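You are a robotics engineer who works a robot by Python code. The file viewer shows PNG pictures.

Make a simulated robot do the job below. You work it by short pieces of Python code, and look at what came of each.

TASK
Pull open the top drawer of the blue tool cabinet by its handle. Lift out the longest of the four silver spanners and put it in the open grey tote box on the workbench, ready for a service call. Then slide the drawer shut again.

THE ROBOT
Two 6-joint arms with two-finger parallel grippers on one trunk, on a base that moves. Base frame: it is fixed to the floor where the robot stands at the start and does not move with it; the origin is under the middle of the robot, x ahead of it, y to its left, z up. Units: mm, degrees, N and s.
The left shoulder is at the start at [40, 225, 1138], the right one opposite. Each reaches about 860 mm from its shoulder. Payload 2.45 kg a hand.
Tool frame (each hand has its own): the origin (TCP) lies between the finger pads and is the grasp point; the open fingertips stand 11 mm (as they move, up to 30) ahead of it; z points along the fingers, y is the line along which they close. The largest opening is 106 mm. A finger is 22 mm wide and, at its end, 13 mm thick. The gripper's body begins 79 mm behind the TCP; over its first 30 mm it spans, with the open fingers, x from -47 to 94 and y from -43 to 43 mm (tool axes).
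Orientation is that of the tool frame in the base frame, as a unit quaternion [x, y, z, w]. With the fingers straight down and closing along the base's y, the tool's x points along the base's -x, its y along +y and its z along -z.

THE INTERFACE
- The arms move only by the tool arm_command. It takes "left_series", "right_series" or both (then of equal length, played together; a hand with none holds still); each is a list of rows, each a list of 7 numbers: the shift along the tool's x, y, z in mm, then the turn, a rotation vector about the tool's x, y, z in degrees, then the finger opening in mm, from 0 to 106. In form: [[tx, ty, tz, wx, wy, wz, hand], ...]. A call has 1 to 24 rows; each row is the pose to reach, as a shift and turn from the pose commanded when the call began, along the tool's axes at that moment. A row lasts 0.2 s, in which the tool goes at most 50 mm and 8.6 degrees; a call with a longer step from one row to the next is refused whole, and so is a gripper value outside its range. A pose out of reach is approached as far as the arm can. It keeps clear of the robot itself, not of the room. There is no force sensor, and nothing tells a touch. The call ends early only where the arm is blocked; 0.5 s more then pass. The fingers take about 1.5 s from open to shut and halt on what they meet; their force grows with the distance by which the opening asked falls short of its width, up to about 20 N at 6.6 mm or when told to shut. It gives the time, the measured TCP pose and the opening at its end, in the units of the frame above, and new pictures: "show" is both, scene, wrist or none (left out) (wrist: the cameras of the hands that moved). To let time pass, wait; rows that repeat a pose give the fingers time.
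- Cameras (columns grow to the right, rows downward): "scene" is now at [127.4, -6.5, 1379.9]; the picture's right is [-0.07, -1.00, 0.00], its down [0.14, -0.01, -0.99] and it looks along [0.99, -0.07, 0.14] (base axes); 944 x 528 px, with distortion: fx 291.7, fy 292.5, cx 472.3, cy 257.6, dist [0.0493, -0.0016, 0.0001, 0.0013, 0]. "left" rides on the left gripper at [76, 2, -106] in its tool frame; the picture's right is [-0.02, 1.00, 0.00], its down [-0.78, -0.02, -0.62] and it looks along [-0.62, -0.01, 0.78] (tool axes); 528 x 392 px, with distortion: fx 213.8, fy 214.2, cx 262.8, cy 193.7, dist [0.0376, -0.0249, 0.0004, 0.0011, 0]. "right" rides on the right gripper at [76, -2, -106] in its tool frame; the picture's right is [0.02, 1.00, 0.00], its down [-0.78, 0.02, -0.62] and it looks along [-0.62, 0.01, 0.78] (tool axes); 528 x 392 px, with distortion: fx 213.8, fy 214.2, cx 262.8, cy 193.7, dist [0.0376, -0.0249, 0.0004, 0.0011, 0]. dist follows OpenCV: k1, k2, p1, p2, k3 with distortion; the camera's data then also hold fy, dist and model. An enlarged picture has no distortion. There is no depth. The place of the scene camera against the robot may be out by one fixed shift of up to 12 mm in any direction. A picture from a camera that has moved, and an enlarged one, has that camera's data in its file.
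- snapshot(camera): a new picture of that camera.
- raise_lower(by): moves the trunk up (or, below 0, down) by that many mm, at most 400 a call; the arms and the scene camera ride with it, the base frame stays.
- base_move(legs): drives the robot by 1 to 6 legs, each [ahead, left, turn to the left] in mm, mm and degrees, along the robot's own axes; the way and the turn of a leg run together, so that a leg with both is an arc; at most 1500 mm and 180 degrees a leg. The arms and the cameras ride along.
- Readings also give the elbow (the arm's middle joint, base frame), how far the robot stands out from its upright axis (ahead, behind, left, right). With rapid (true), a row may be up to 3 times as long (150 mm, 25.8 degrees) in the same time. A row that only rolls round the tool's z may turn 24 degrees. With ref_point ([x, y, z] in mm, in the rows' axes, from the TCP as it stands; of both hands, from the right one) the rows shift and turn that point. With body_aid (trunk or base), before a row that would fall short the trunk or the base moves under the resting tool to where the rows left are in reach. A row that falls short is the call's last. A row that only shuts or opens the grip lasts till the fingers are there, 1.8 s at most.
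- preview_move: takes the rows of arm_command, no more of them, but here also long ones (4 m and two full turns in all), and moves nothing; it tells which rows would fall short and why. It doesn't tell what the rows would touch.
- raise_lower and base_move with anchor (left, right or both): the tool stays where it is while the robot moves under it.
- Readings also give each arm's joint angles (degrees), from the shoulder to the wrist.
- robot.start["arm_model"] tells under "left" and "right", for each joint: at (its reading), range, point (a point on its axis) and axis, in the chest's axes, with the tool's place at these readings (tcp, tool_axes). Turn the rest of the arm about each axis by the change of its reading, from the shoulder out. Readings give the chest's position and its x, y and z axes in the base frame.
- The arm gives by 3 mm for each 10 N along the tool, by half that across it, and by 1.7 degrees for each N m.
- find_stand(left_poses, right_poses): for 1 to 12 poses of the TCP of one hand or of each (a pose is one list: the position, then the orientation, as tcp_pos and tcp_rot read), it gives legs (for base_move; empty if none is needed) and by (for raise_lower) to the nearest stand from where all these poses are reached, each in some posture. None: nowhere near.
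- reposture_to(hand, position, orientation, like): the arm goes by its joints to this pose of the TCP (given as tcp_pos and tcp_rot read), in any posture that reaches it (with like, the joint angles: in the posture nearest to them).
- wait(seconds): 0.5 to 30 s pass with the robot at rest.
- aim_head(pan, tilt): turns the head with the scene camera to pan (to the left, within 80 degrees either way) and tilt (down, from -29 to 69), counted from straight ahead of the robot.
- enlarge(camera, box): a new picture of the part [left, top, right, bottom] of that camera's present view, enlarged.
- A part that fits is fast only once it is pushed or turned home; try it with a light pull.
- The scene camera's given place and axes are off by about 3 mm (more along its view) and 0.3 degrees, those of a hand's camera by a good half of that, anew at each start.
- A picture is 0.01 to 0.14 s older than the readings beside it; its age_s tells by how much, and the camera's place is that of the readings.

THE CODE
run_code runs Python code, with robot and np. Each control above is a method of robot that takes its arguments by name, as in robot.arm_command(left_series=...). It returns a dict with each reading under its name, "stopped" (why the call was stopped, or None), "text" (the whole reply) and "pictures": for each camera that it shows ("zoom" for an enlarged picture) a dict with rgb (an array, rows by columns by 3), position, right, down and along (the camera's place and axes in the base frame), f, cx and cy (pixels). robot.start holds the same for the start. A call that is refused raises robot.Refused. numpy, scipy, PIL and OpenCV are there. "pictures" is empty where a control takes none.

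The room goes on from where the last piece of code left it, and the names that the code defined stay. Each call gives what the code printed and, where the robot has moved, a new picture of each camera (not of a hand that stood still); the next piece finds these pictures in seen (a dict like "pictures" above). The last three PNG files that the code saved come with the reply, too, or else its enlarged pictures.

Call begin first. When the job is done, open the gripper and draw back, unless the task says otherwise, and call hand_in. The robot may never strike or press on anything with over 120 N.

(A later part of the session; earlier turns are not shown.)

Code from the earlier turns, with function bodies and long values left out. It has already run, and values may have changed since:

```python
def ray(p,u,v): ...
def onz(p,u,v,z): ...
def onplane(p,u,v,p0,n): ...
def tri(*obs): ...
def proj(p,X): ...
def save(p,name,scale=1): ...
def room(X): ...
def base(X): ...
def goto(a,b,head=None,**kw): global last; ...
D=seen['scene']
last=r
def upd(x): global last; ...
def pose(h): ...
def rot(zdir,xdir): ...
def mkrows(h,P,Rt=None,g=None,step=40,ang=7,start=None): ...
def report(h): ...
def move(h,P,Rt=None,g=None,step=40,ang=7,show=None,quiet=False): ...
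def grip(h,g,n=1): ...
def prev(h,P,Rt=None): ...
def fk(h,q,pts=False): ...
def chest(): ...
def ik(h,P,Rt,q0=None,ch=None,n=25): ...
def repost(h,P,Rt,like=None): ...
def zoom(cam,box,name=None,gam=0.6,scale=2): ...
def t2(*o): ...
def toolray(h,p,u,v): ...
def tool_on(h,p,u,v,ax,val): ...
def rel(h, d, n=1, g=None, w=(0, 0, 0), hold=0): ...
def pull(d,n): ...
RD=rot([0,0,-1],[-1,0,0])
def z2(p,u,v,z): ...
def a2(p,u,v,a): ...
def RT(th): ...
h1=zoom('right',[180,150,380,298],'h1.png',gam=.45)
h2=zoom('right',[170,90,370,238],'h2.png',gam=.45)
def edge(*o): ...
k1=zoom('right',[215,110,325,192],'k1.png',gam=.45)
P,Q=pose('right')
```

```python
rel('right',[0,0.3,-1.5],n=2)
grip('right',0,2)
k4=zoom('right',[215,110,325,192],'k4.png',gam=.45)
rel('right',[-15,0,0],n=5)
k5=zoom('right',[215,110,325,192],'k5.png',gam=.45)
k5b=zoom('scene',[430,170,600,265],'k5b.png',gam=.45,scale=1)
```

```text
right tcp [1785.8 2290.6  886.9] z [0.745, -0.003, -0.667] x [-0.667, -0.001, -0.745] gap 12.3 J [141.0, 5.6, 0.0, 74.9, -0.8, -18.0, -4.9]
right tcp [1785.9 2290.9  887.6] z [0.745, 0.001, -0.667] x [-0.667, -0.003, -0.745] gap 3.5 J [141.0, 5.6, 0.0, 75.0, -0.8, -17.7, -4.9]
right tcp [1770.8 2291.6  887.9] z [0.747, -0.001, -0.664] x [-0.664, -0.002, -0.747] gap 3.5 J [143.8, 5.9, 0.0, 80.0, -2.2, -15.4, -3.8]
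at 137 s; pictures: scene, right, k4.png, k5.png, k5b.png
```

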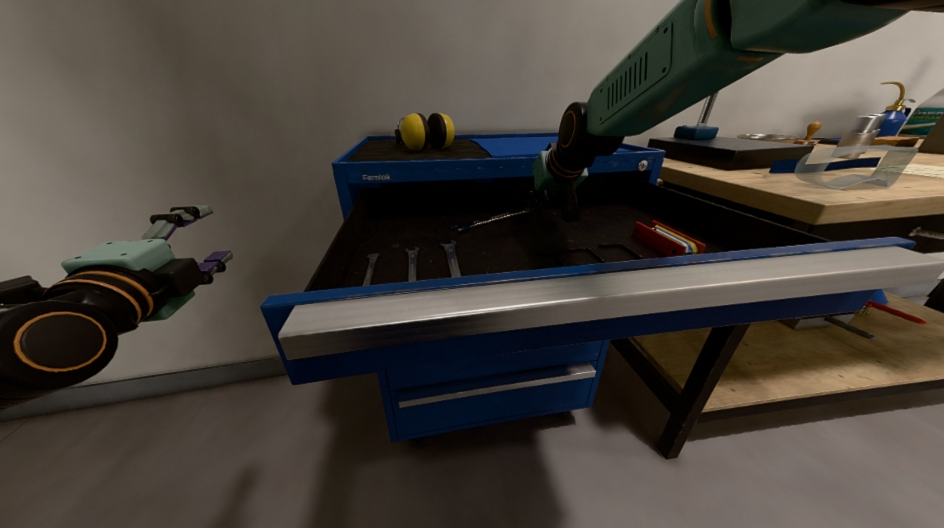

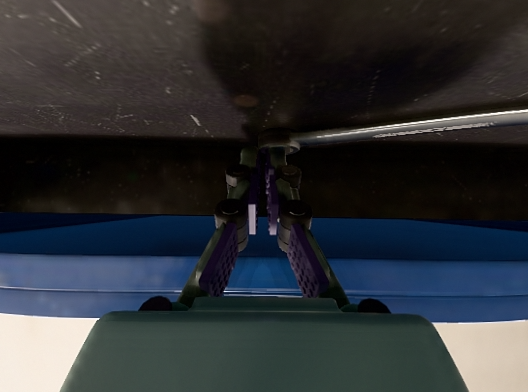

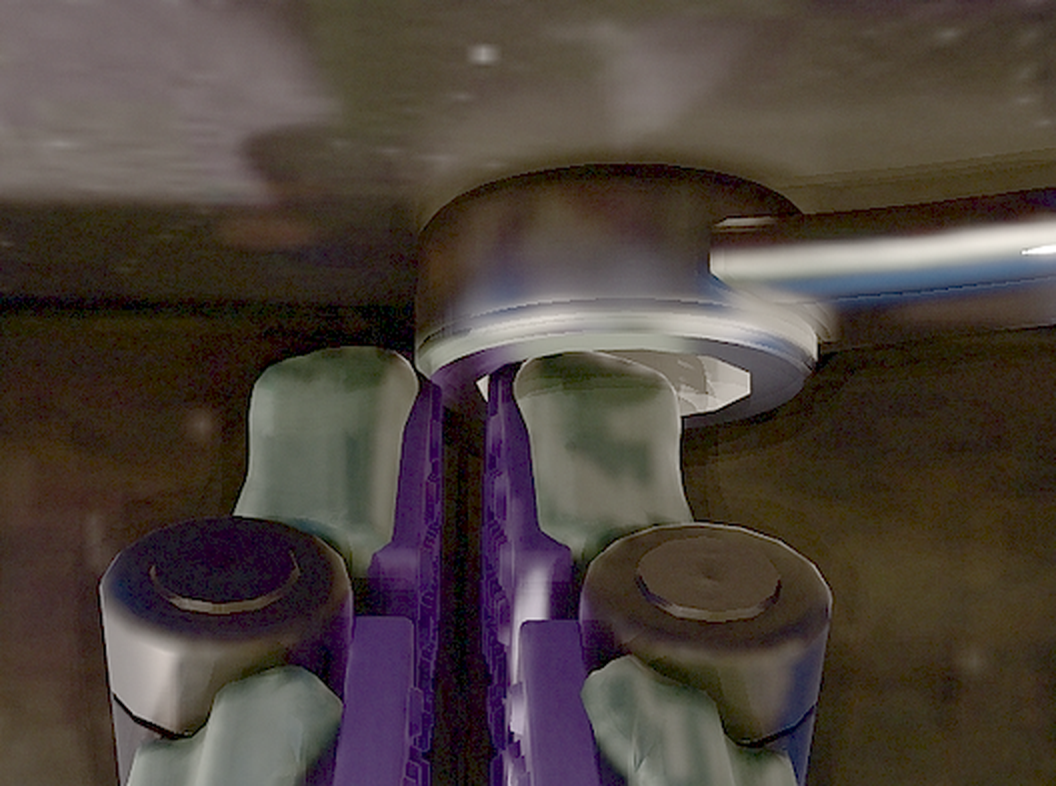

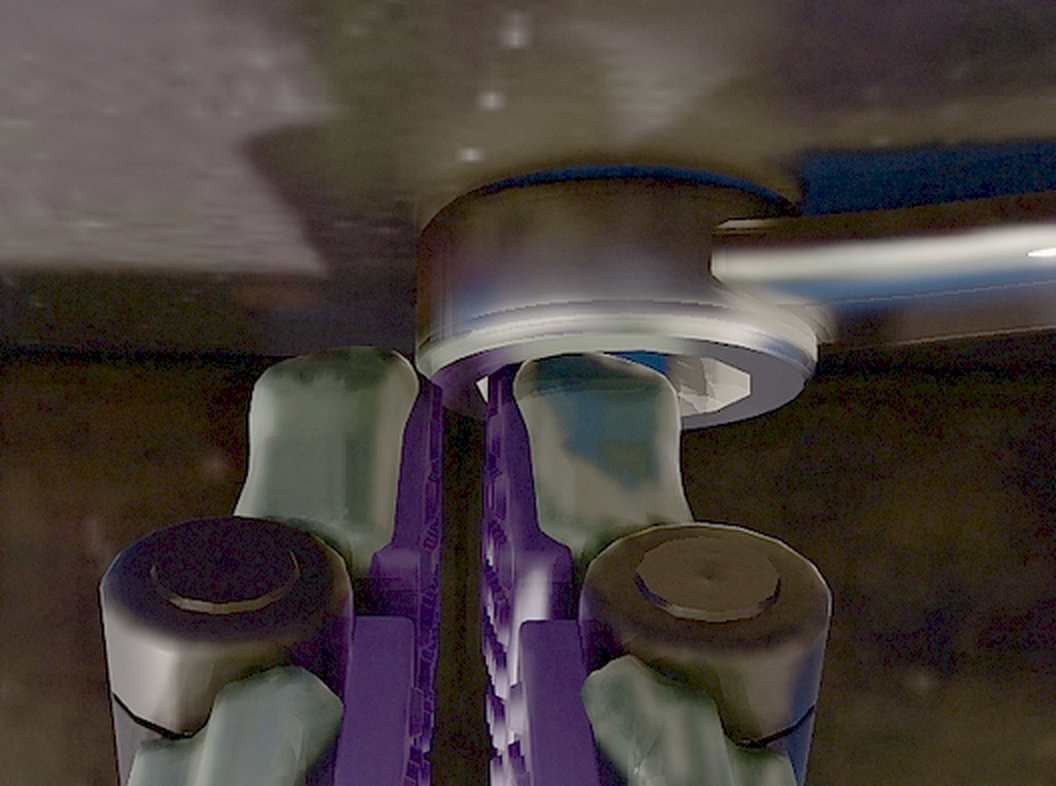

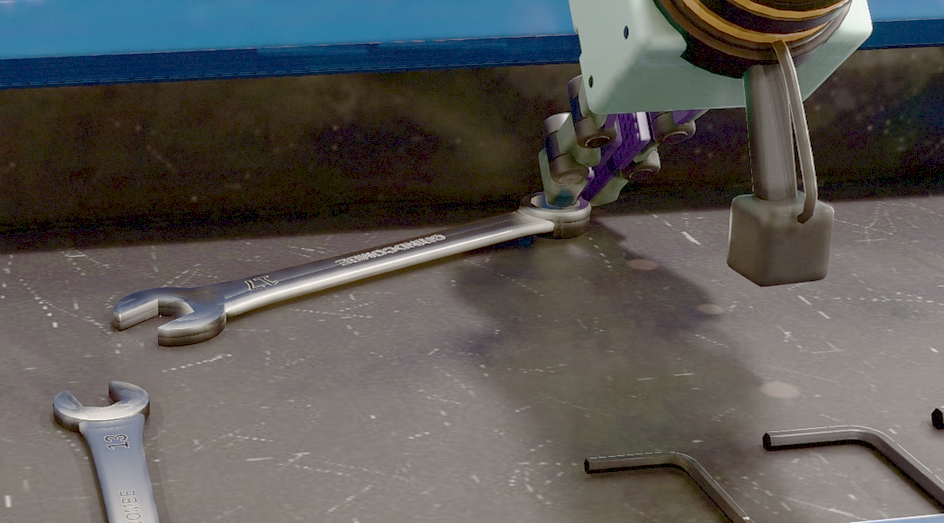

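```python
def z1_(p,u,v,z): return room(onz(p,u,v,z))
for z in (866,870,874):
    print(z,'ring',z1_(k5b,555,203,z),'jaw tips',z1_(k5b,115,313,z-3),z1_(k5b,160,331,z-3),'13 tips',z1_(k5b,58,393,z-6),z1_(k5b,112,384,z-6),'hex',z1_(k5b,587,464,z-9))
kk=seen['right']
print(room(onz(kk,300,137,858)),room(onz(kk,420,128,857)),room(onz(kk,527,118,856)))
```

```text
866 ring [1799.5 2300.4  866. ] jaw tips [1718.5 2491.6  863. ] [1699.5 2478.1  863. ] 13 tips [1661.5 2516.2  860. ] [1665.4 2498.4  860. ] hex [1590.4 2365.1  857. ]
870 ring [1787.9 2305.   870. ] jaw tips [1708.6 2492.5  867. ] [1690.  2479.3  867. ] 13 tips [1652.8 2516.6  864. ] [1656.6 2499.2  864. ] hex [1583.1 2368.3  861. ]
874 ring [1776.4 2309.5  874. ] jaw tips [1698.7 2493.4  871. ] [1680.4 2480.5  871. ] 13 tips [1644.1 2517.1  868. ] [1647.8 2500.   868. ] hex [1575.8 2371.5  865. ]
[1771.8 2314.5  858. ] [1756.1 2376.9  857. ] [1740.7 2419.3  856. ]
at 137 s; pictures: none, as the robot has not moved
```

```python
Q=pose('right')[1];dl=Q.inv().apply([-55,-30,0])
print(robot.preview_move(right_series=[[*map(float,dl*i/6),0,0,0,0] for i in range(1,7)])['text'])
rel('right',[-55,-30,0],n=14)
k6=zoom('right',[215,110,325,192],'k6.png',gam=.45)
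k6b=zoom('scene',[430,170,640,287],'k6b.png',gam=.45,scale=1)
```

```text
every row is in reach
right tcp [1716.1 2262.9  886.6] z [0.748, 0.002, -0.664] x [-0.664, -0.001, -0.748] gap 3.9 J [152.9, 12.3, 0.0, 94.2, -17.1, -10.5, 4.8]
at 140 s; pictures: scene, right, k6.png, k6b.png
```

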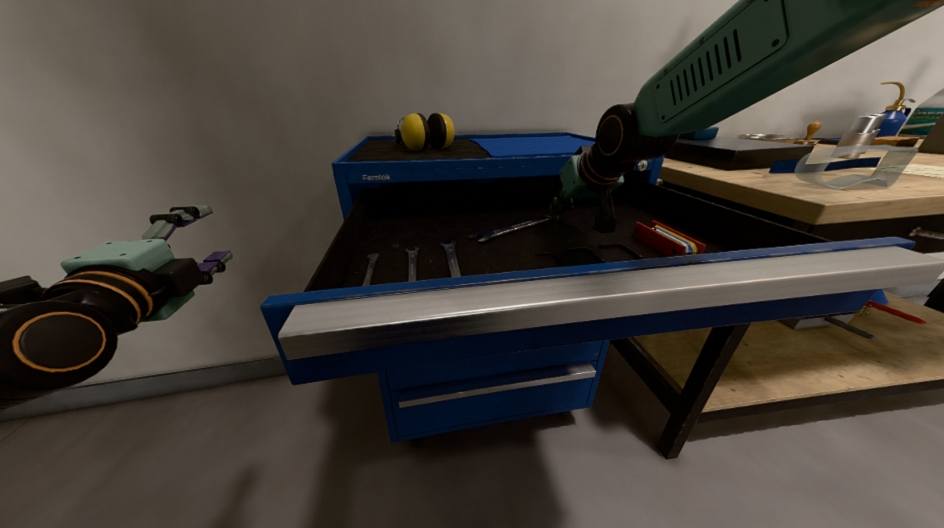

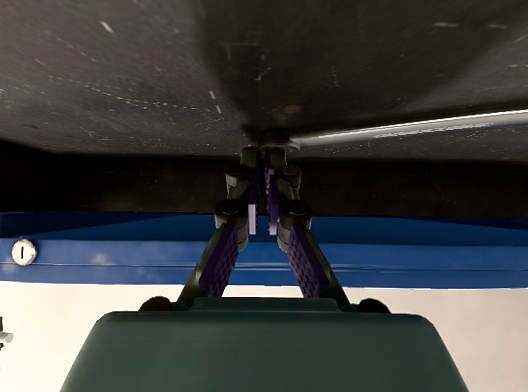

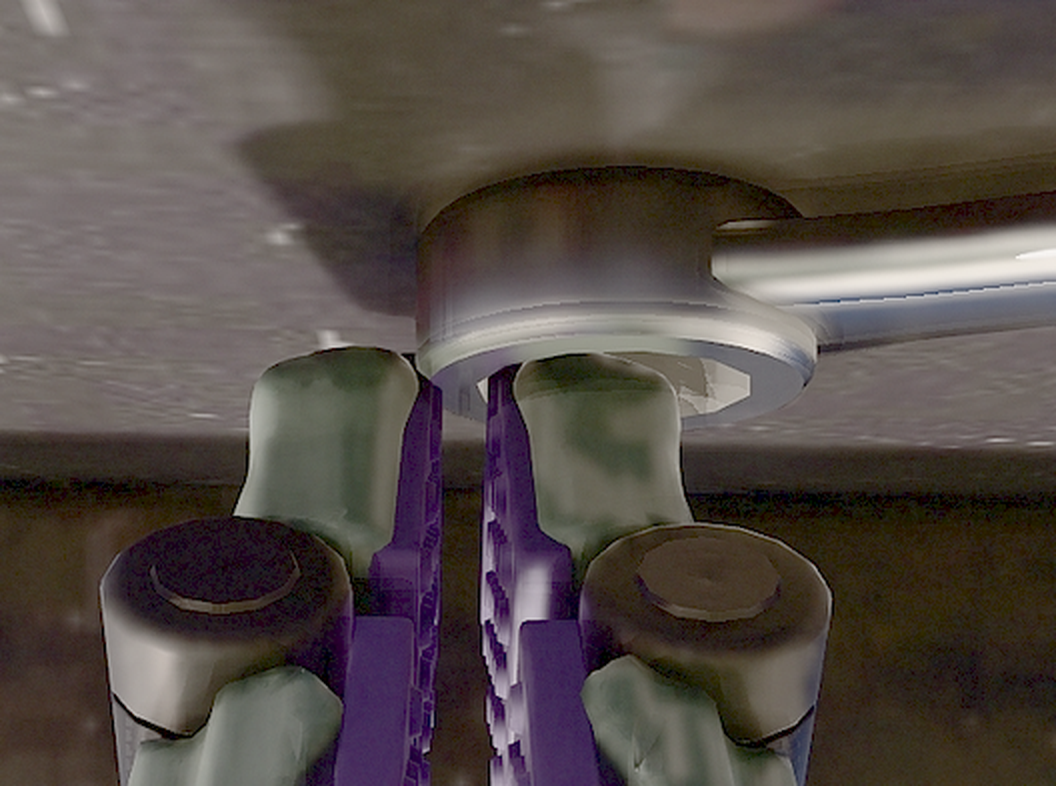

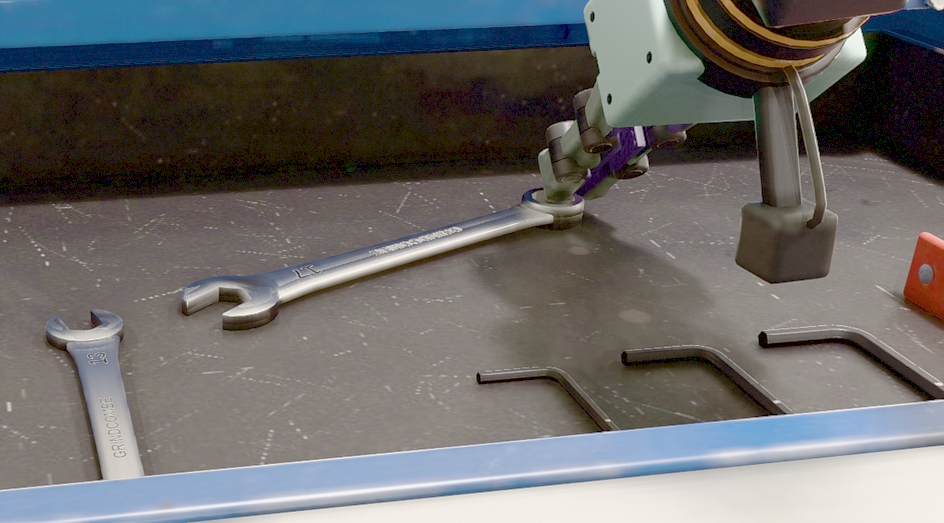

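```python
grip('right',10)
rel('right',[-2,0,12],n=4)
move('right',[1690,2300,960],RT(25),step=20,ang=5)
upd(robot.raise_lower(by=150,anchor='right'))
RG=rot([0,0,-1],[-0.43,0.90,0])
move('right',[1680,2345,965],RG,g=60,step=20,ang=7)
upd(robot.aim_head(pan=-10,tilt=35))
m1=zoom('right',[150,20,380,250],'m1.png',gam=.6)
```

```text
right tcp [1714.  2262.7  883.9] z [0.748, 0.002, -0.664] x [-0.664, -0.001, -0.748] gap 10.1 J [153.0, 12.5, 0.0, 94.7, -18.3, -10.1, 5.9]
right tcp [1714.  2261.6  896.6] z [0.748, 0.002, -0.664] x [-0.664, -0.001, -0.748] gap 10.1 J [154.0, 12.4, 0.0, 94.1, -16.7, -11.7, 4.4]
right tcp [1690.6 2299.2  960.2] z [0.421, -0.002, -0.907] x [-0.907, 0.004, -0.421] gap 10.1 J [150.7, 4.0, 0.0, 68.2, -2.8, -57.6, -1.6]
right tcp [1678.3 2347.3  965.6] z [-0.003, -0.006, -1.0] x [-0.435, 0.9, -0.004] gap 59.7 J [129.7, -1.5, 0.0, 54.4, 0.7, -75.5, 65.1]
at 150 s; pictures: scene, right, left, m1.png
```

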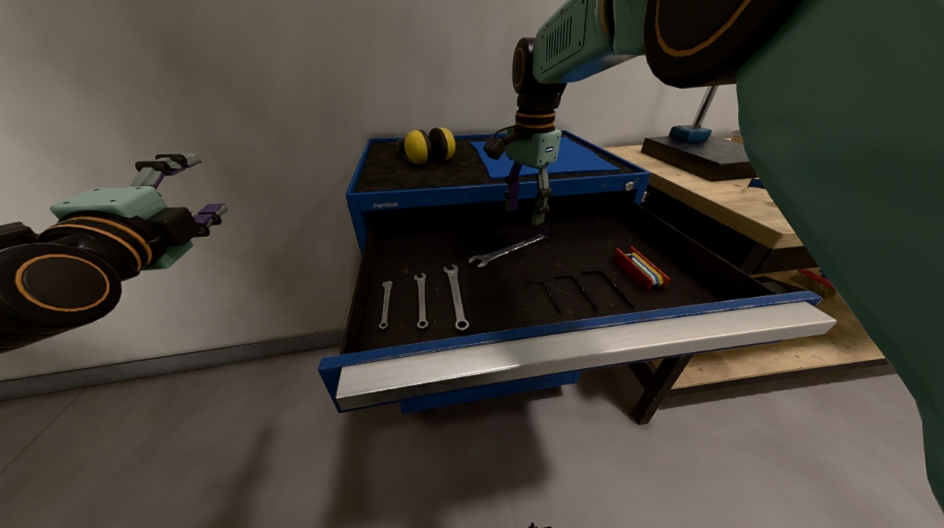

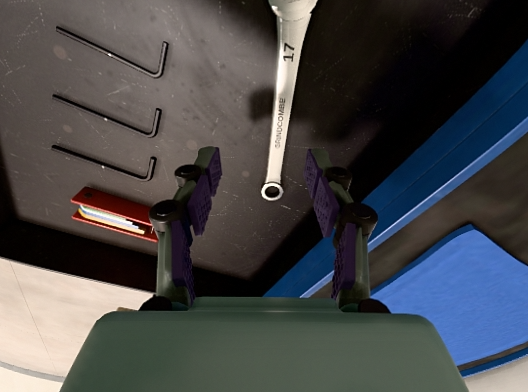

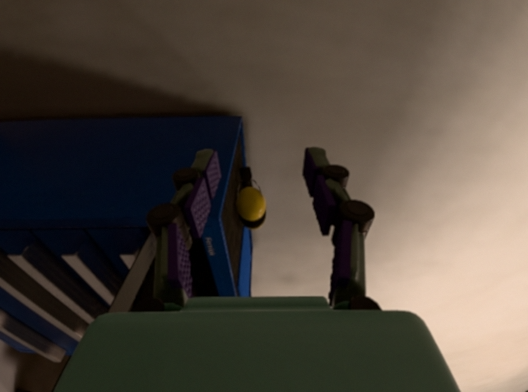

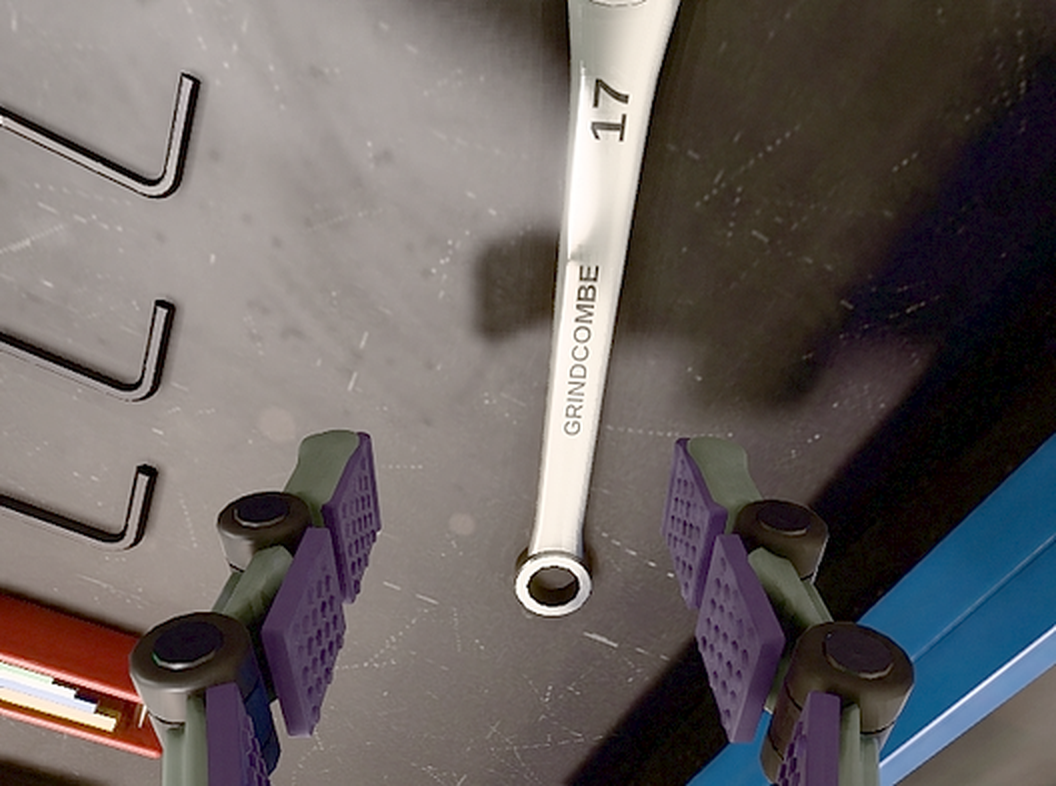

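```python
ringc=z2(m1,553,584,864);pA=z2(m1,560,520,860);pB=z2(m1,607,150,859);pC=z2(m1,622,10,859)
print(ringc,pA,pB,pC,'width',np.linalg.norm(z2(m1,555,300,858)-z2(m1,622,305,858)))
ax=pB-pA;ax[2]=0;ax/=np.linalg.norm(ax);print(np.round(ax,3).tolist())
gp=pA+ax*((ringc-pA)@ax+100);print('grasp',gp)
RG=rot([0,0,-1],ax)
move('right',[gp[0],gp[1],905],RG,g=40,step=12)
grip('right',40)
m2=zoom('right',[170,70,360,212],'m2.png',gam=.6)
```

```text
[1727.9 2277.6  864. ] [1718.5 2300.2  860. ] [1676.6 2400.4  859. ] [1665.5 2425.3  859. ] width 18.907940239500945
[-0.385, 0.923, 0.0]
grasp [1689.3 2369.9  860. ]
right tcp [1691.7 2370.   905.6] z [0.006, 0.001, -1.0] x [-0.386, 0.922, -0.001] gap 39.6 J [123.8, -3.8, 0.0, 54.1, 2.3, -69.4, 69.7]
right tcp [1692.2 2370.   905.2] z [0.004, -0.0, -1.0] x [-0.386, 0.922, -0.002] gap 39.6 J [123.7, -3.8, 0.0, 54.0, 2.3, -69.4, 69.7]
at 152 s; pictures: scene, right, m2.png
```

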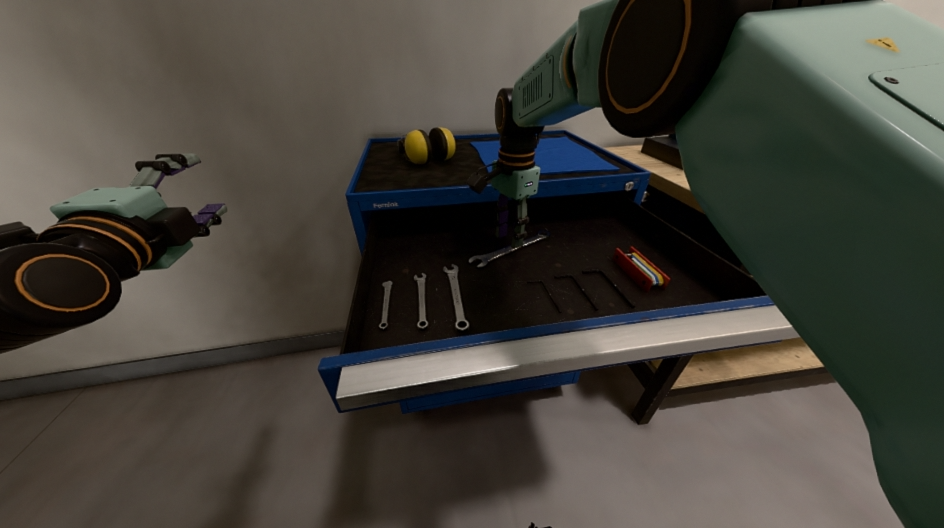

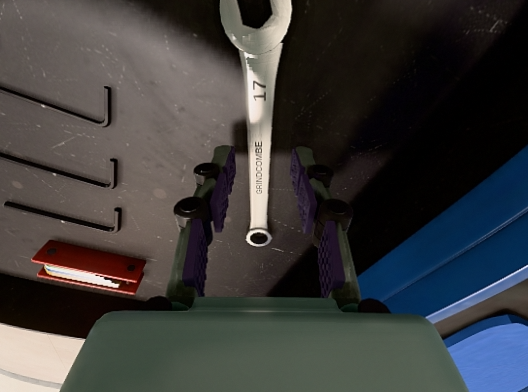

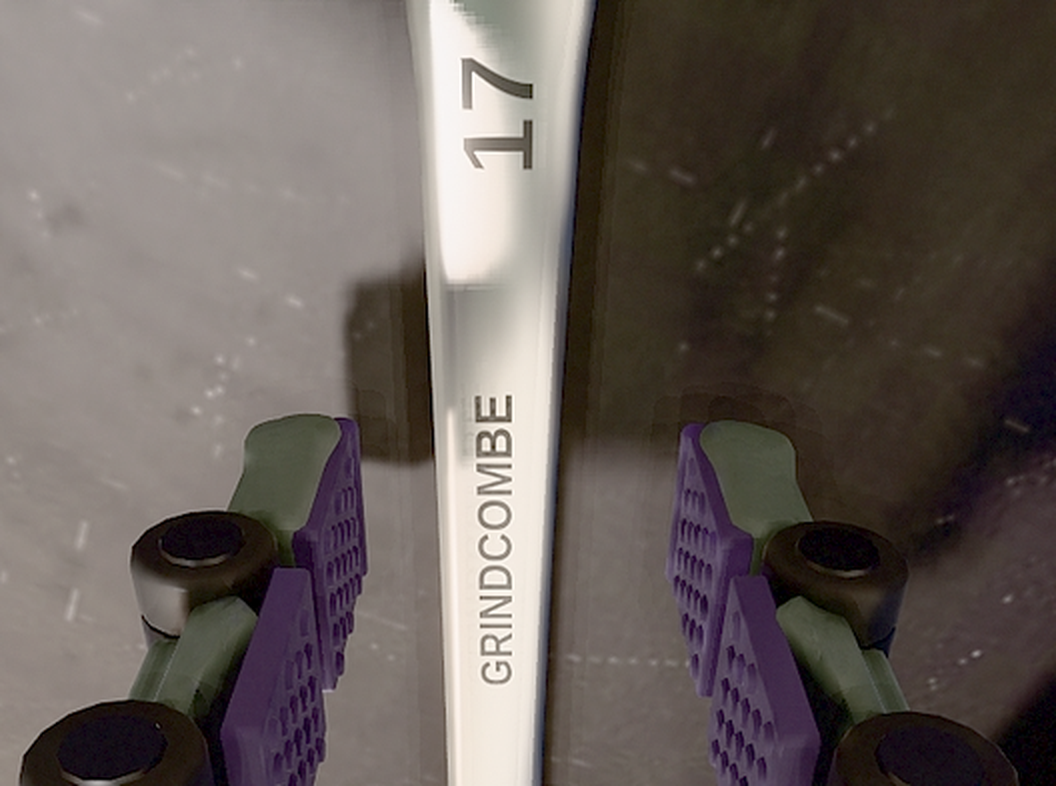

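```python
print('E',t2((m1,598,266),(m2,511,396)),'G',t2((m1,572,435),(m2,496,685)),'1',t2((m1,626,139),(m2,532,168)))
print('floor',t2((m1,704,434),(m2,660,661)))
P,Q=pose('right')
cs=[z2(m2,495,300,858),z2(m2,495,600,858)]
for c in cs: print(Q.inv().apply(c-P))
yo=np.mean([Q.inv().apply(c-P)[1] for c in cs])-1.0
d=Q.apply([0,yo,0]);d[2]=882.5-P[2];print(d)
rel('right',d,n=7)
m3=zoom('right',[170,70,360,212],'m3.png',gam=.6)
m3b=zoom('scene',[460,205,560,275],'m3b.png',gam=.5,scale=1)
```

```text
E (array([1686.5, 2377.2,  865.2]), [0.8, 0.8]) G (array([1704.2, 2331.5,  864.7]), [1.0, 1.0]) 1 (array([1676.8, 2405.3,  870.2]), [1.0, 1.0])
floor (array([1722.1, 2358.7,  887.8]), [7.3, 7.3])
[19.4 -5.6 47.1]
[-28.   -5.2  47.2]
[ -5.9  -2.5 -22.7]
right tcp [1684.8 2365.3  882.3] z [0.004, 0.002, -1.0] x [-0.386, 0.922, -0.0] gap 39.6 J [123.7, -3.6, 0.0, 58.3, 2.2, -65.2, 69.4]
at 154 s; pictures: scene, right, m3.png, m3b.png
```

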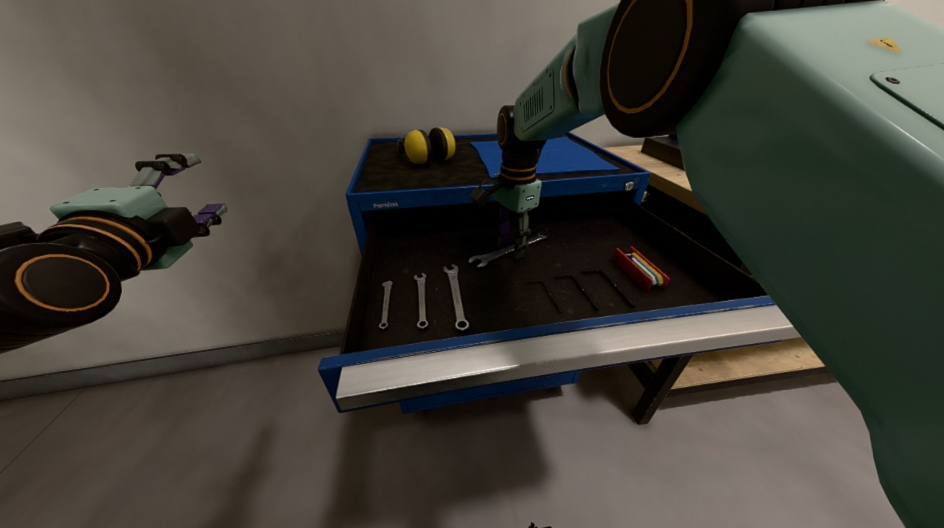

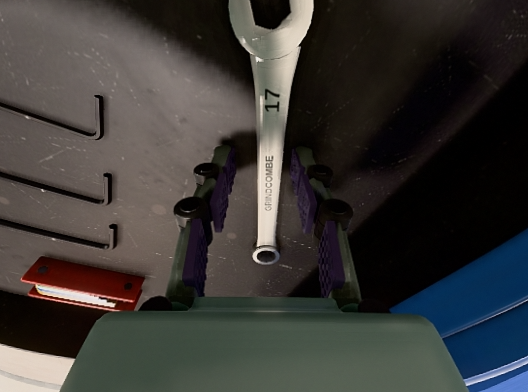

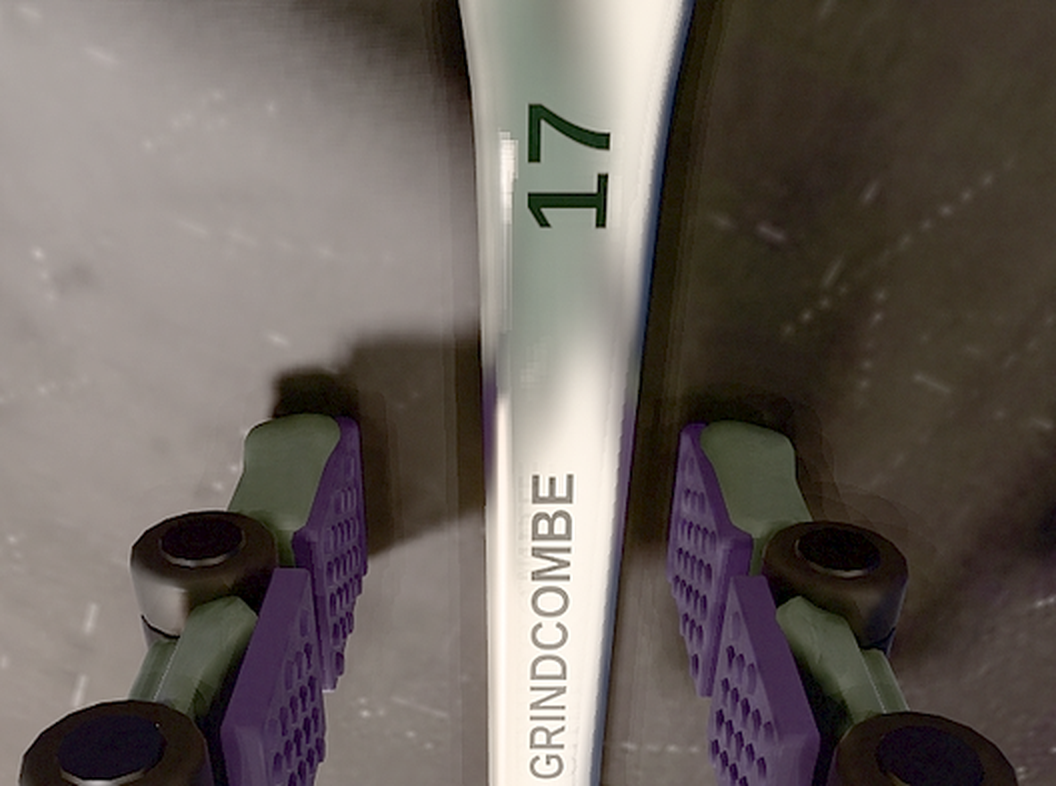

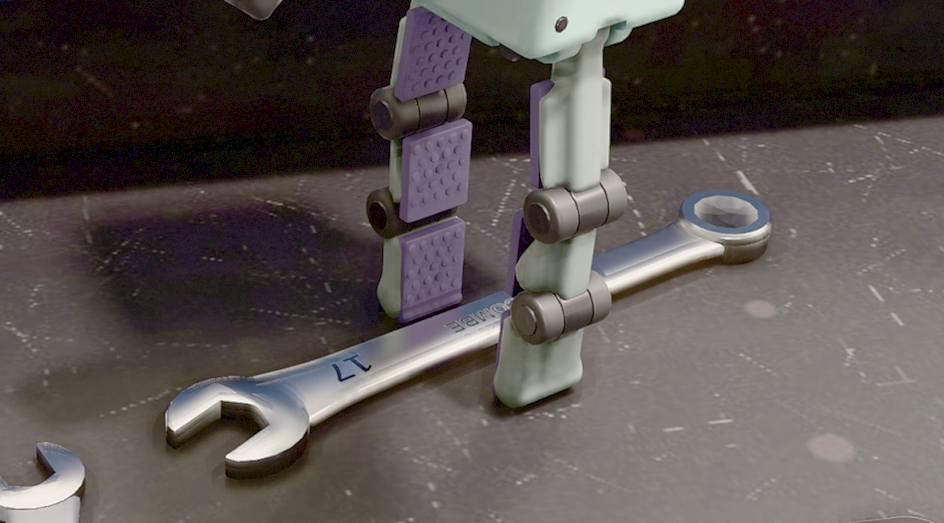

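```python
upd(robot.arm_command(right_series=[[3.5,2.2,0,0,0,0,40],[7,4.3,0.3,0,0,0,40]]));report('right')
grip('right',0,2)
m4=zoom('right',[170,70,360,212],'m4.png',gam=.6)
rel('right',[0,0,25],n=6)
m5=zoom('right',[170,70,360,212],'m5.png',gam=.6)
m5b=zoom('scene',[450,195,570,280],'m5b.png',gam=.5,scale=1)
```

```text
right tcp [1687.  2374.3  881.9] z [0.004, -0.0, -1.0] x [-0.386, 0.922, -0.002] gap 39.6 J [123.2, -4.6, 0.0, 57.4, 2.7, -65.5, 70.0]
right tcp [1687.1 2374.3  882. ] z [0.004, -0.0, -1.0] x [-0.386, 0.922, -0.002] gap 18.3 J [123.2, -4.6, 0.0, 57.3, 2.7, -65.6, 70.0]
right tcp [1685.2 2373.8  906.6] z [0.004, -0.0, -1.0] x [-0.386, 0.922, -0.002] gap 18.3 J [125.4, -4.4, 0.0, 56.7, 2.8, -68.4, 69.9]
at 158 s; pictures: scene, right, m4.png, m5.png, m5b.png
```

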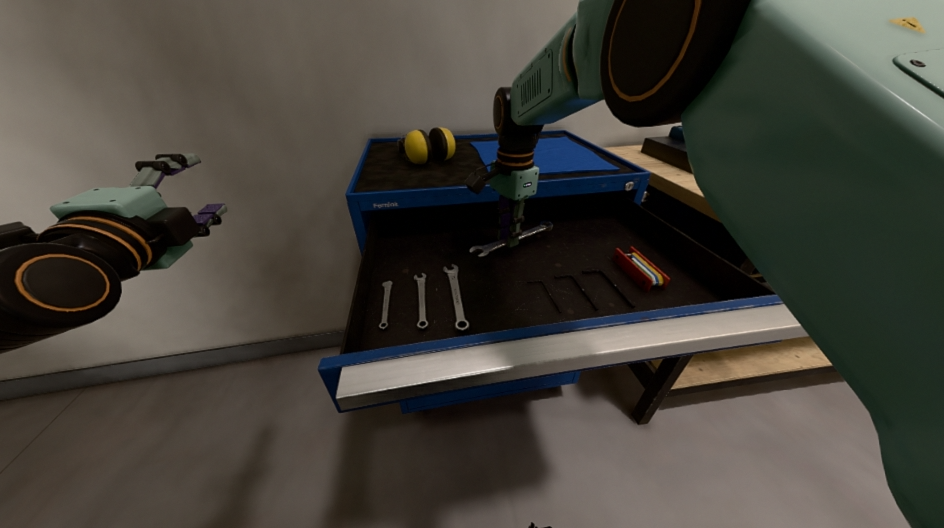

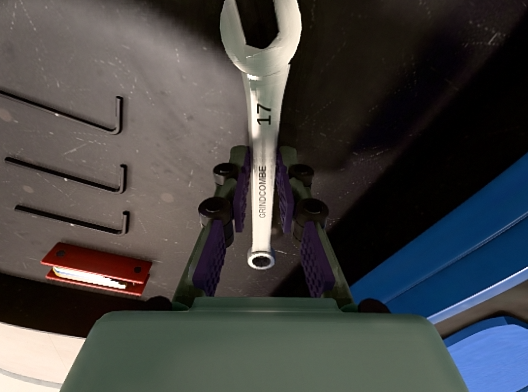

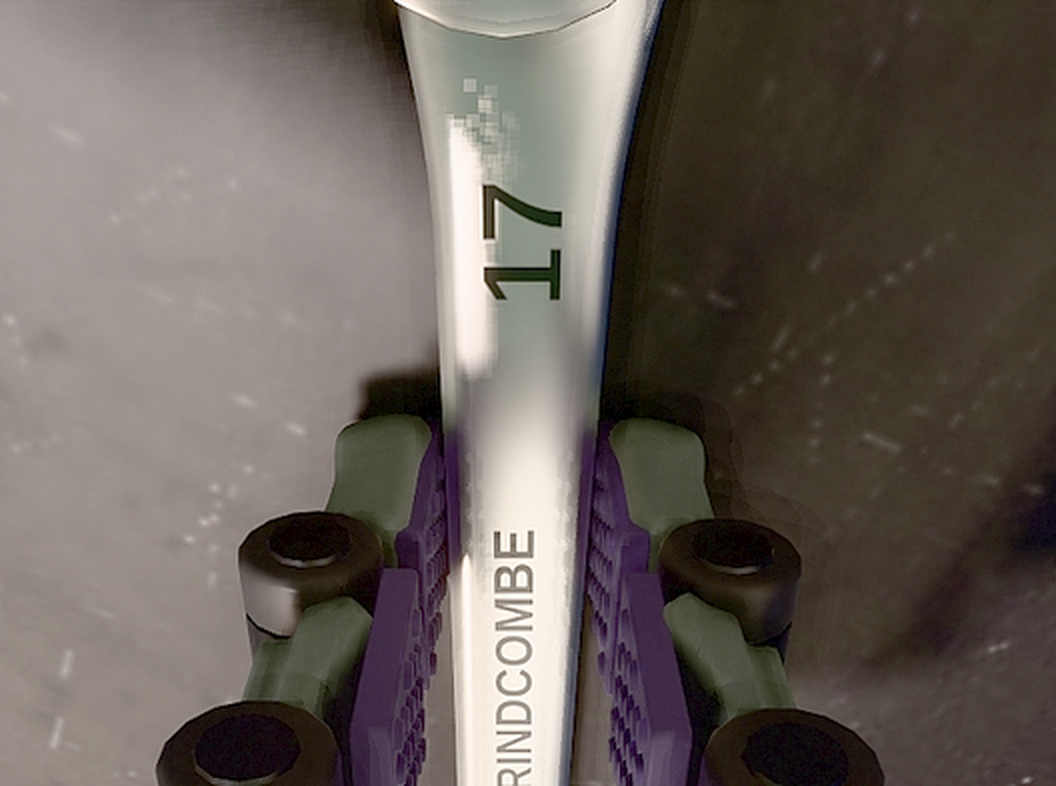

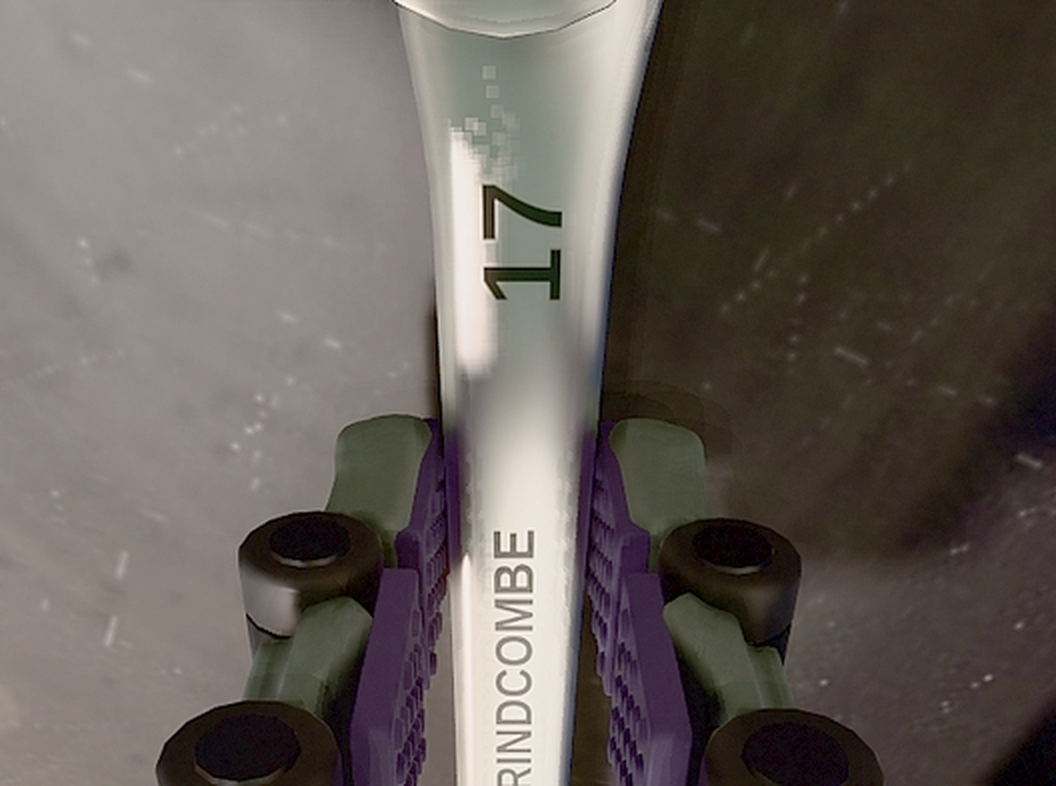

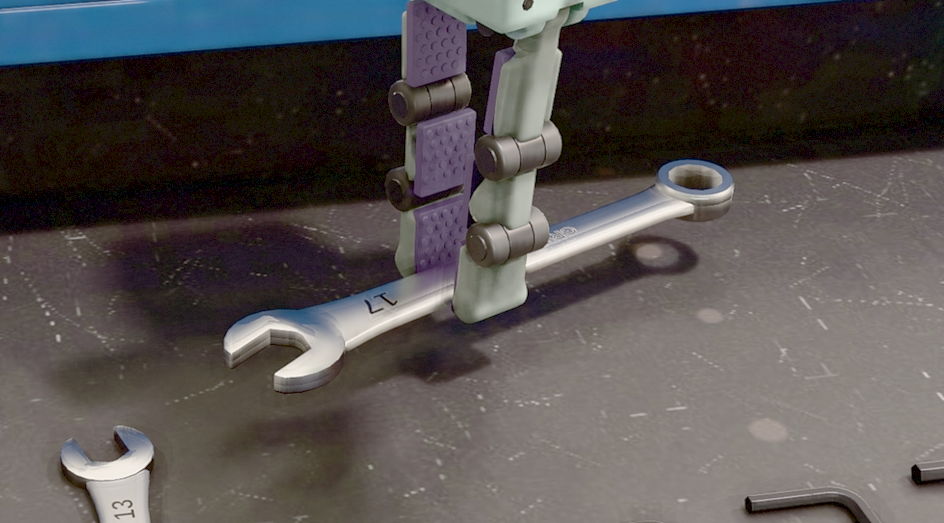

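```python
move('right',[1660,2350,980],None,step=15)
move('right',[1600,2335,1010],None,step=15)
upd(robot.raise_lower(by=300));report('right');report('left')
upd(robot.aim_head(pan=0,tilt=35))
goto(780,2558)
print(last['stands out'])
goto(780,1170)
report('right');report('left')
```

```text
right tcp [1660.3 2352.   981. ] z [0.004, 0.002, -1.0] x [-0.386, 0.922, -0.0] gap 18.3 J [135.0, -2.0, 0.0, 61.2, 1.5, -73.5, 68.3]
right tcp [1599.  2333.5 1009.7] z [0.006, 0.001, -1.0] x [-0.386, 0.922, -0.001] gap 18.3 J [148.5, 0.0, 0.0, 79.1, 0.0, -69.1, 67.3]
right tcp [1600.5 2333.6 1308.8] z [0.004, 0.002, -1.0] x [-0.386, 0.922, -0.0] gap 18.3 J [148.3, 0.0, 0.0, 79.1, 0.0, -69.1, 67.3]
left tcp [1640.2 2847.6 1339.3] z [1.0, -0.002, -0.004] x [0.002, 1.0, -0.002] gap 60.1 J [153.5, 25.0, 0.0, 128.9, -12.1, 63.7, -107.2]
stopped None room [ 777.6 2558.     0. ] -53.8
[606.0, 331.0, 434.0, 389.0]
stopped None room [ 799.3 1155.8    0. ] -52.3
right tcp [1354.1  947.1 1308.7] z [-0.0, -0.004, -1.0] x [-0.412, 0.911, -0.003] gap 18.3 J [148.4, 0.0, 0.0, 79.0, 0.0, -69.2, 67.3]
left tcp [1378.8 1463.8 1337.7] z [1.0, 0.03, -0.001] x [-0.03, 1.0, -0.003] gap 60.1 J [153.7, 25.3, 0.0, 128.9, -12.2, 63.5, -107.3]
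at 191 s; pictures: scene, right, left
```

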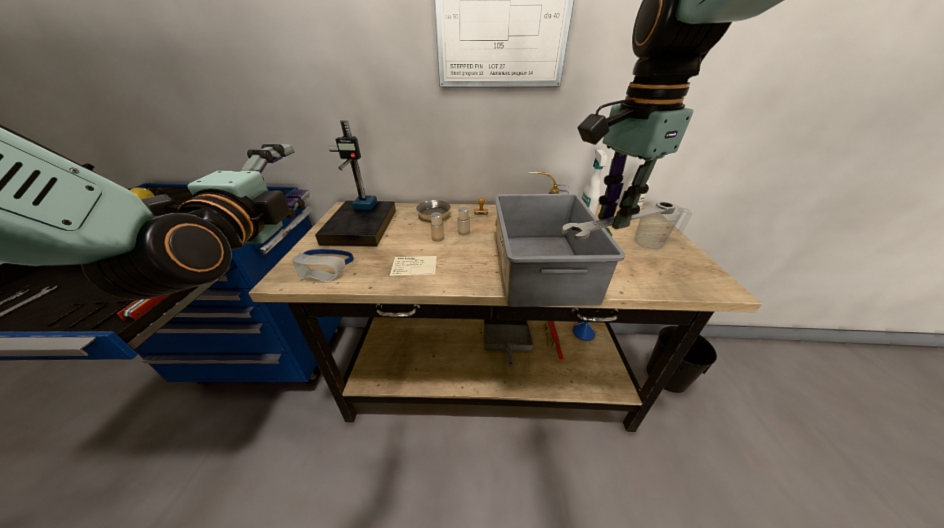

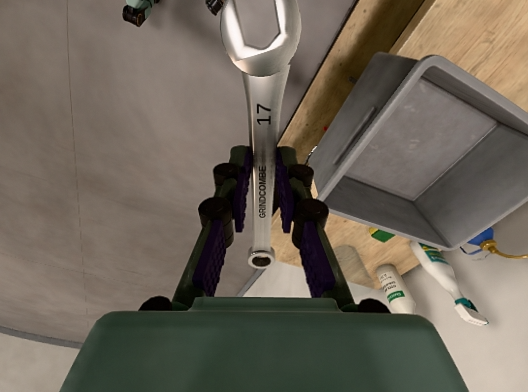

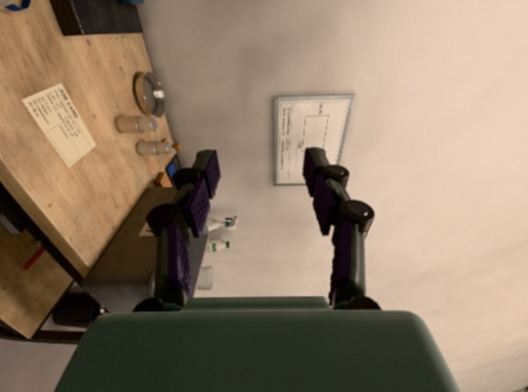

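```python
T0=seen['scene'];T0r=seen['right']
for n,o in dict(FLtop=[(T0,510,259),(D,525,230)],BLtop=[(T0,496,195),(z2_:=D,502,193)],FLbot=[(T0,508,305),(D,523,290)]).items():
    X,e=tri(*o);print(n,room(X),e)
for n,(u,v) in dict(FL=(509,260),FR=(625,259),BL=(496,195),BR=(577,194)).items(): print(n,room(onz(T0,u,v,1085)))
goto(1130,1165)
print(last['stands out'])
report('right')
move('right',[1700,940,1270],RD,step=15,ang=5)
t1=zoom('scene',[440,190,860,450],'t1.png',gam=.8,scale=1)
```

```text
FLtop [1537.2 1085.6 1083.9] [1.4, 1.4]
BLtop [1938.9 1107.6 1082.7] [2.1, 2.1]
FLbot [1554.5 1076.   906.6] [0.4, 0.4]
FL [1530.7 1087.3 1085. ]
FR [1544.4  799.7 1085. ]
BL [1932.6 1105.9 1085. ]
BR [1947.6  813.3 1085. ]
stopped None room [1135.8 1167.9    0. ] -53.6
[610.0, 345.0, 433.0, 390.0]
right tcp [1676.5  944.6 1310.2] z [0.0, 0.002, -1.0] x [-0.39, 0.921, 0.002] gap 18.3 J [148.4, 0.0, 0.0, 78.9, 0.0, -69.2, 67.3]
right tcp [1699.5  938.4 1269.4] z [0.002, -0.004, -1.0] x [-1.0, -0.001, -0.002] gap 18.3 J [141.7, 0.5, 0.0, 75.4, -0.6, -66.2, 0.1]
at 200 s; pictures: scene, right, left, t1.png
```

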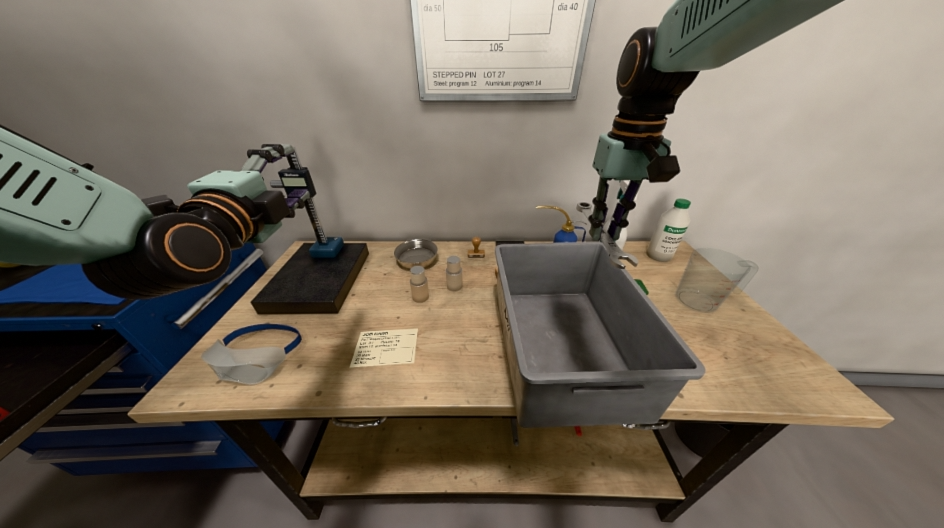

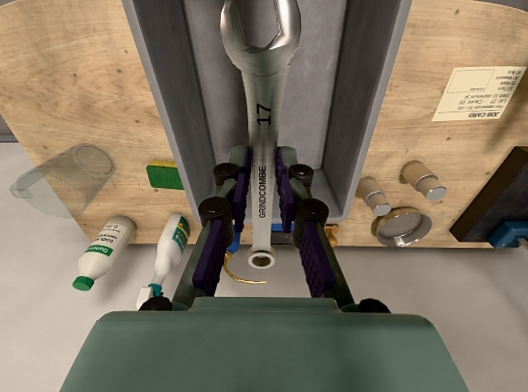

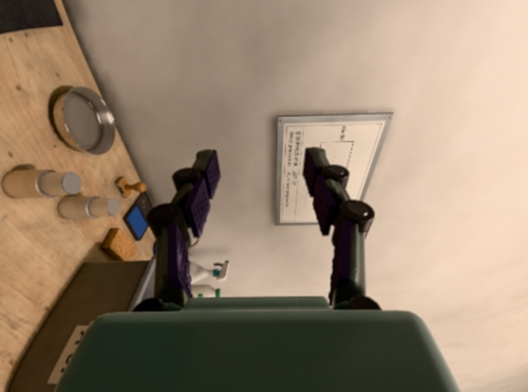

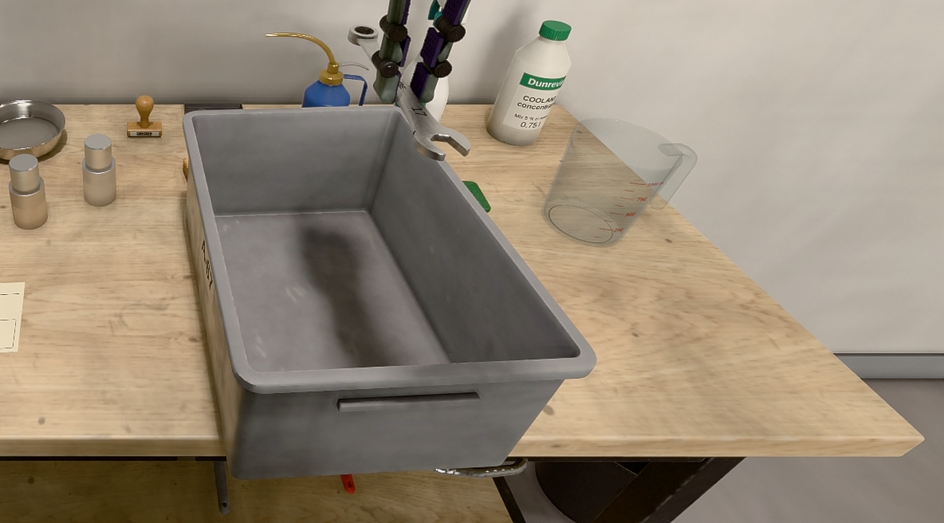

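```python
RP=rot([0,0,-1],[-1,-0.04,0])
move('right',[1725,950,1130],RP,step=15)
u1=zoom('right',[100,20,430,265],'u1.png',gam=.8);U1=robot.snapshot(camera='right')['pictures']['right']
move('right',[1725,950,1010],RP,step=15)
u2=zoom('right',[100,20,430,265],'u2.png',gam=.8);U2=robot.snapshot(camera='right')['pictures']['right']
```

```text
right tcp [1724.9  951.4 1130.7] z [0.003, -0.001, -1.0] x [-0.999, -0.037, -0.003] gap 18.3 J [125.7, -1.0, 0.0, 72.8, 0.6, -52.7, -1.4]
right tcp [1726.3  949.3 1010.4] z [0.003, -0.001, -1.0] x [-0.999, -0.037, -0.003] gap 18.3 J [111.0, -0.8, 0.0, 67.8, 0.2, -43.0, -1.3]
at 205 s; pictures: scene, right, u1.png, u2.png
```

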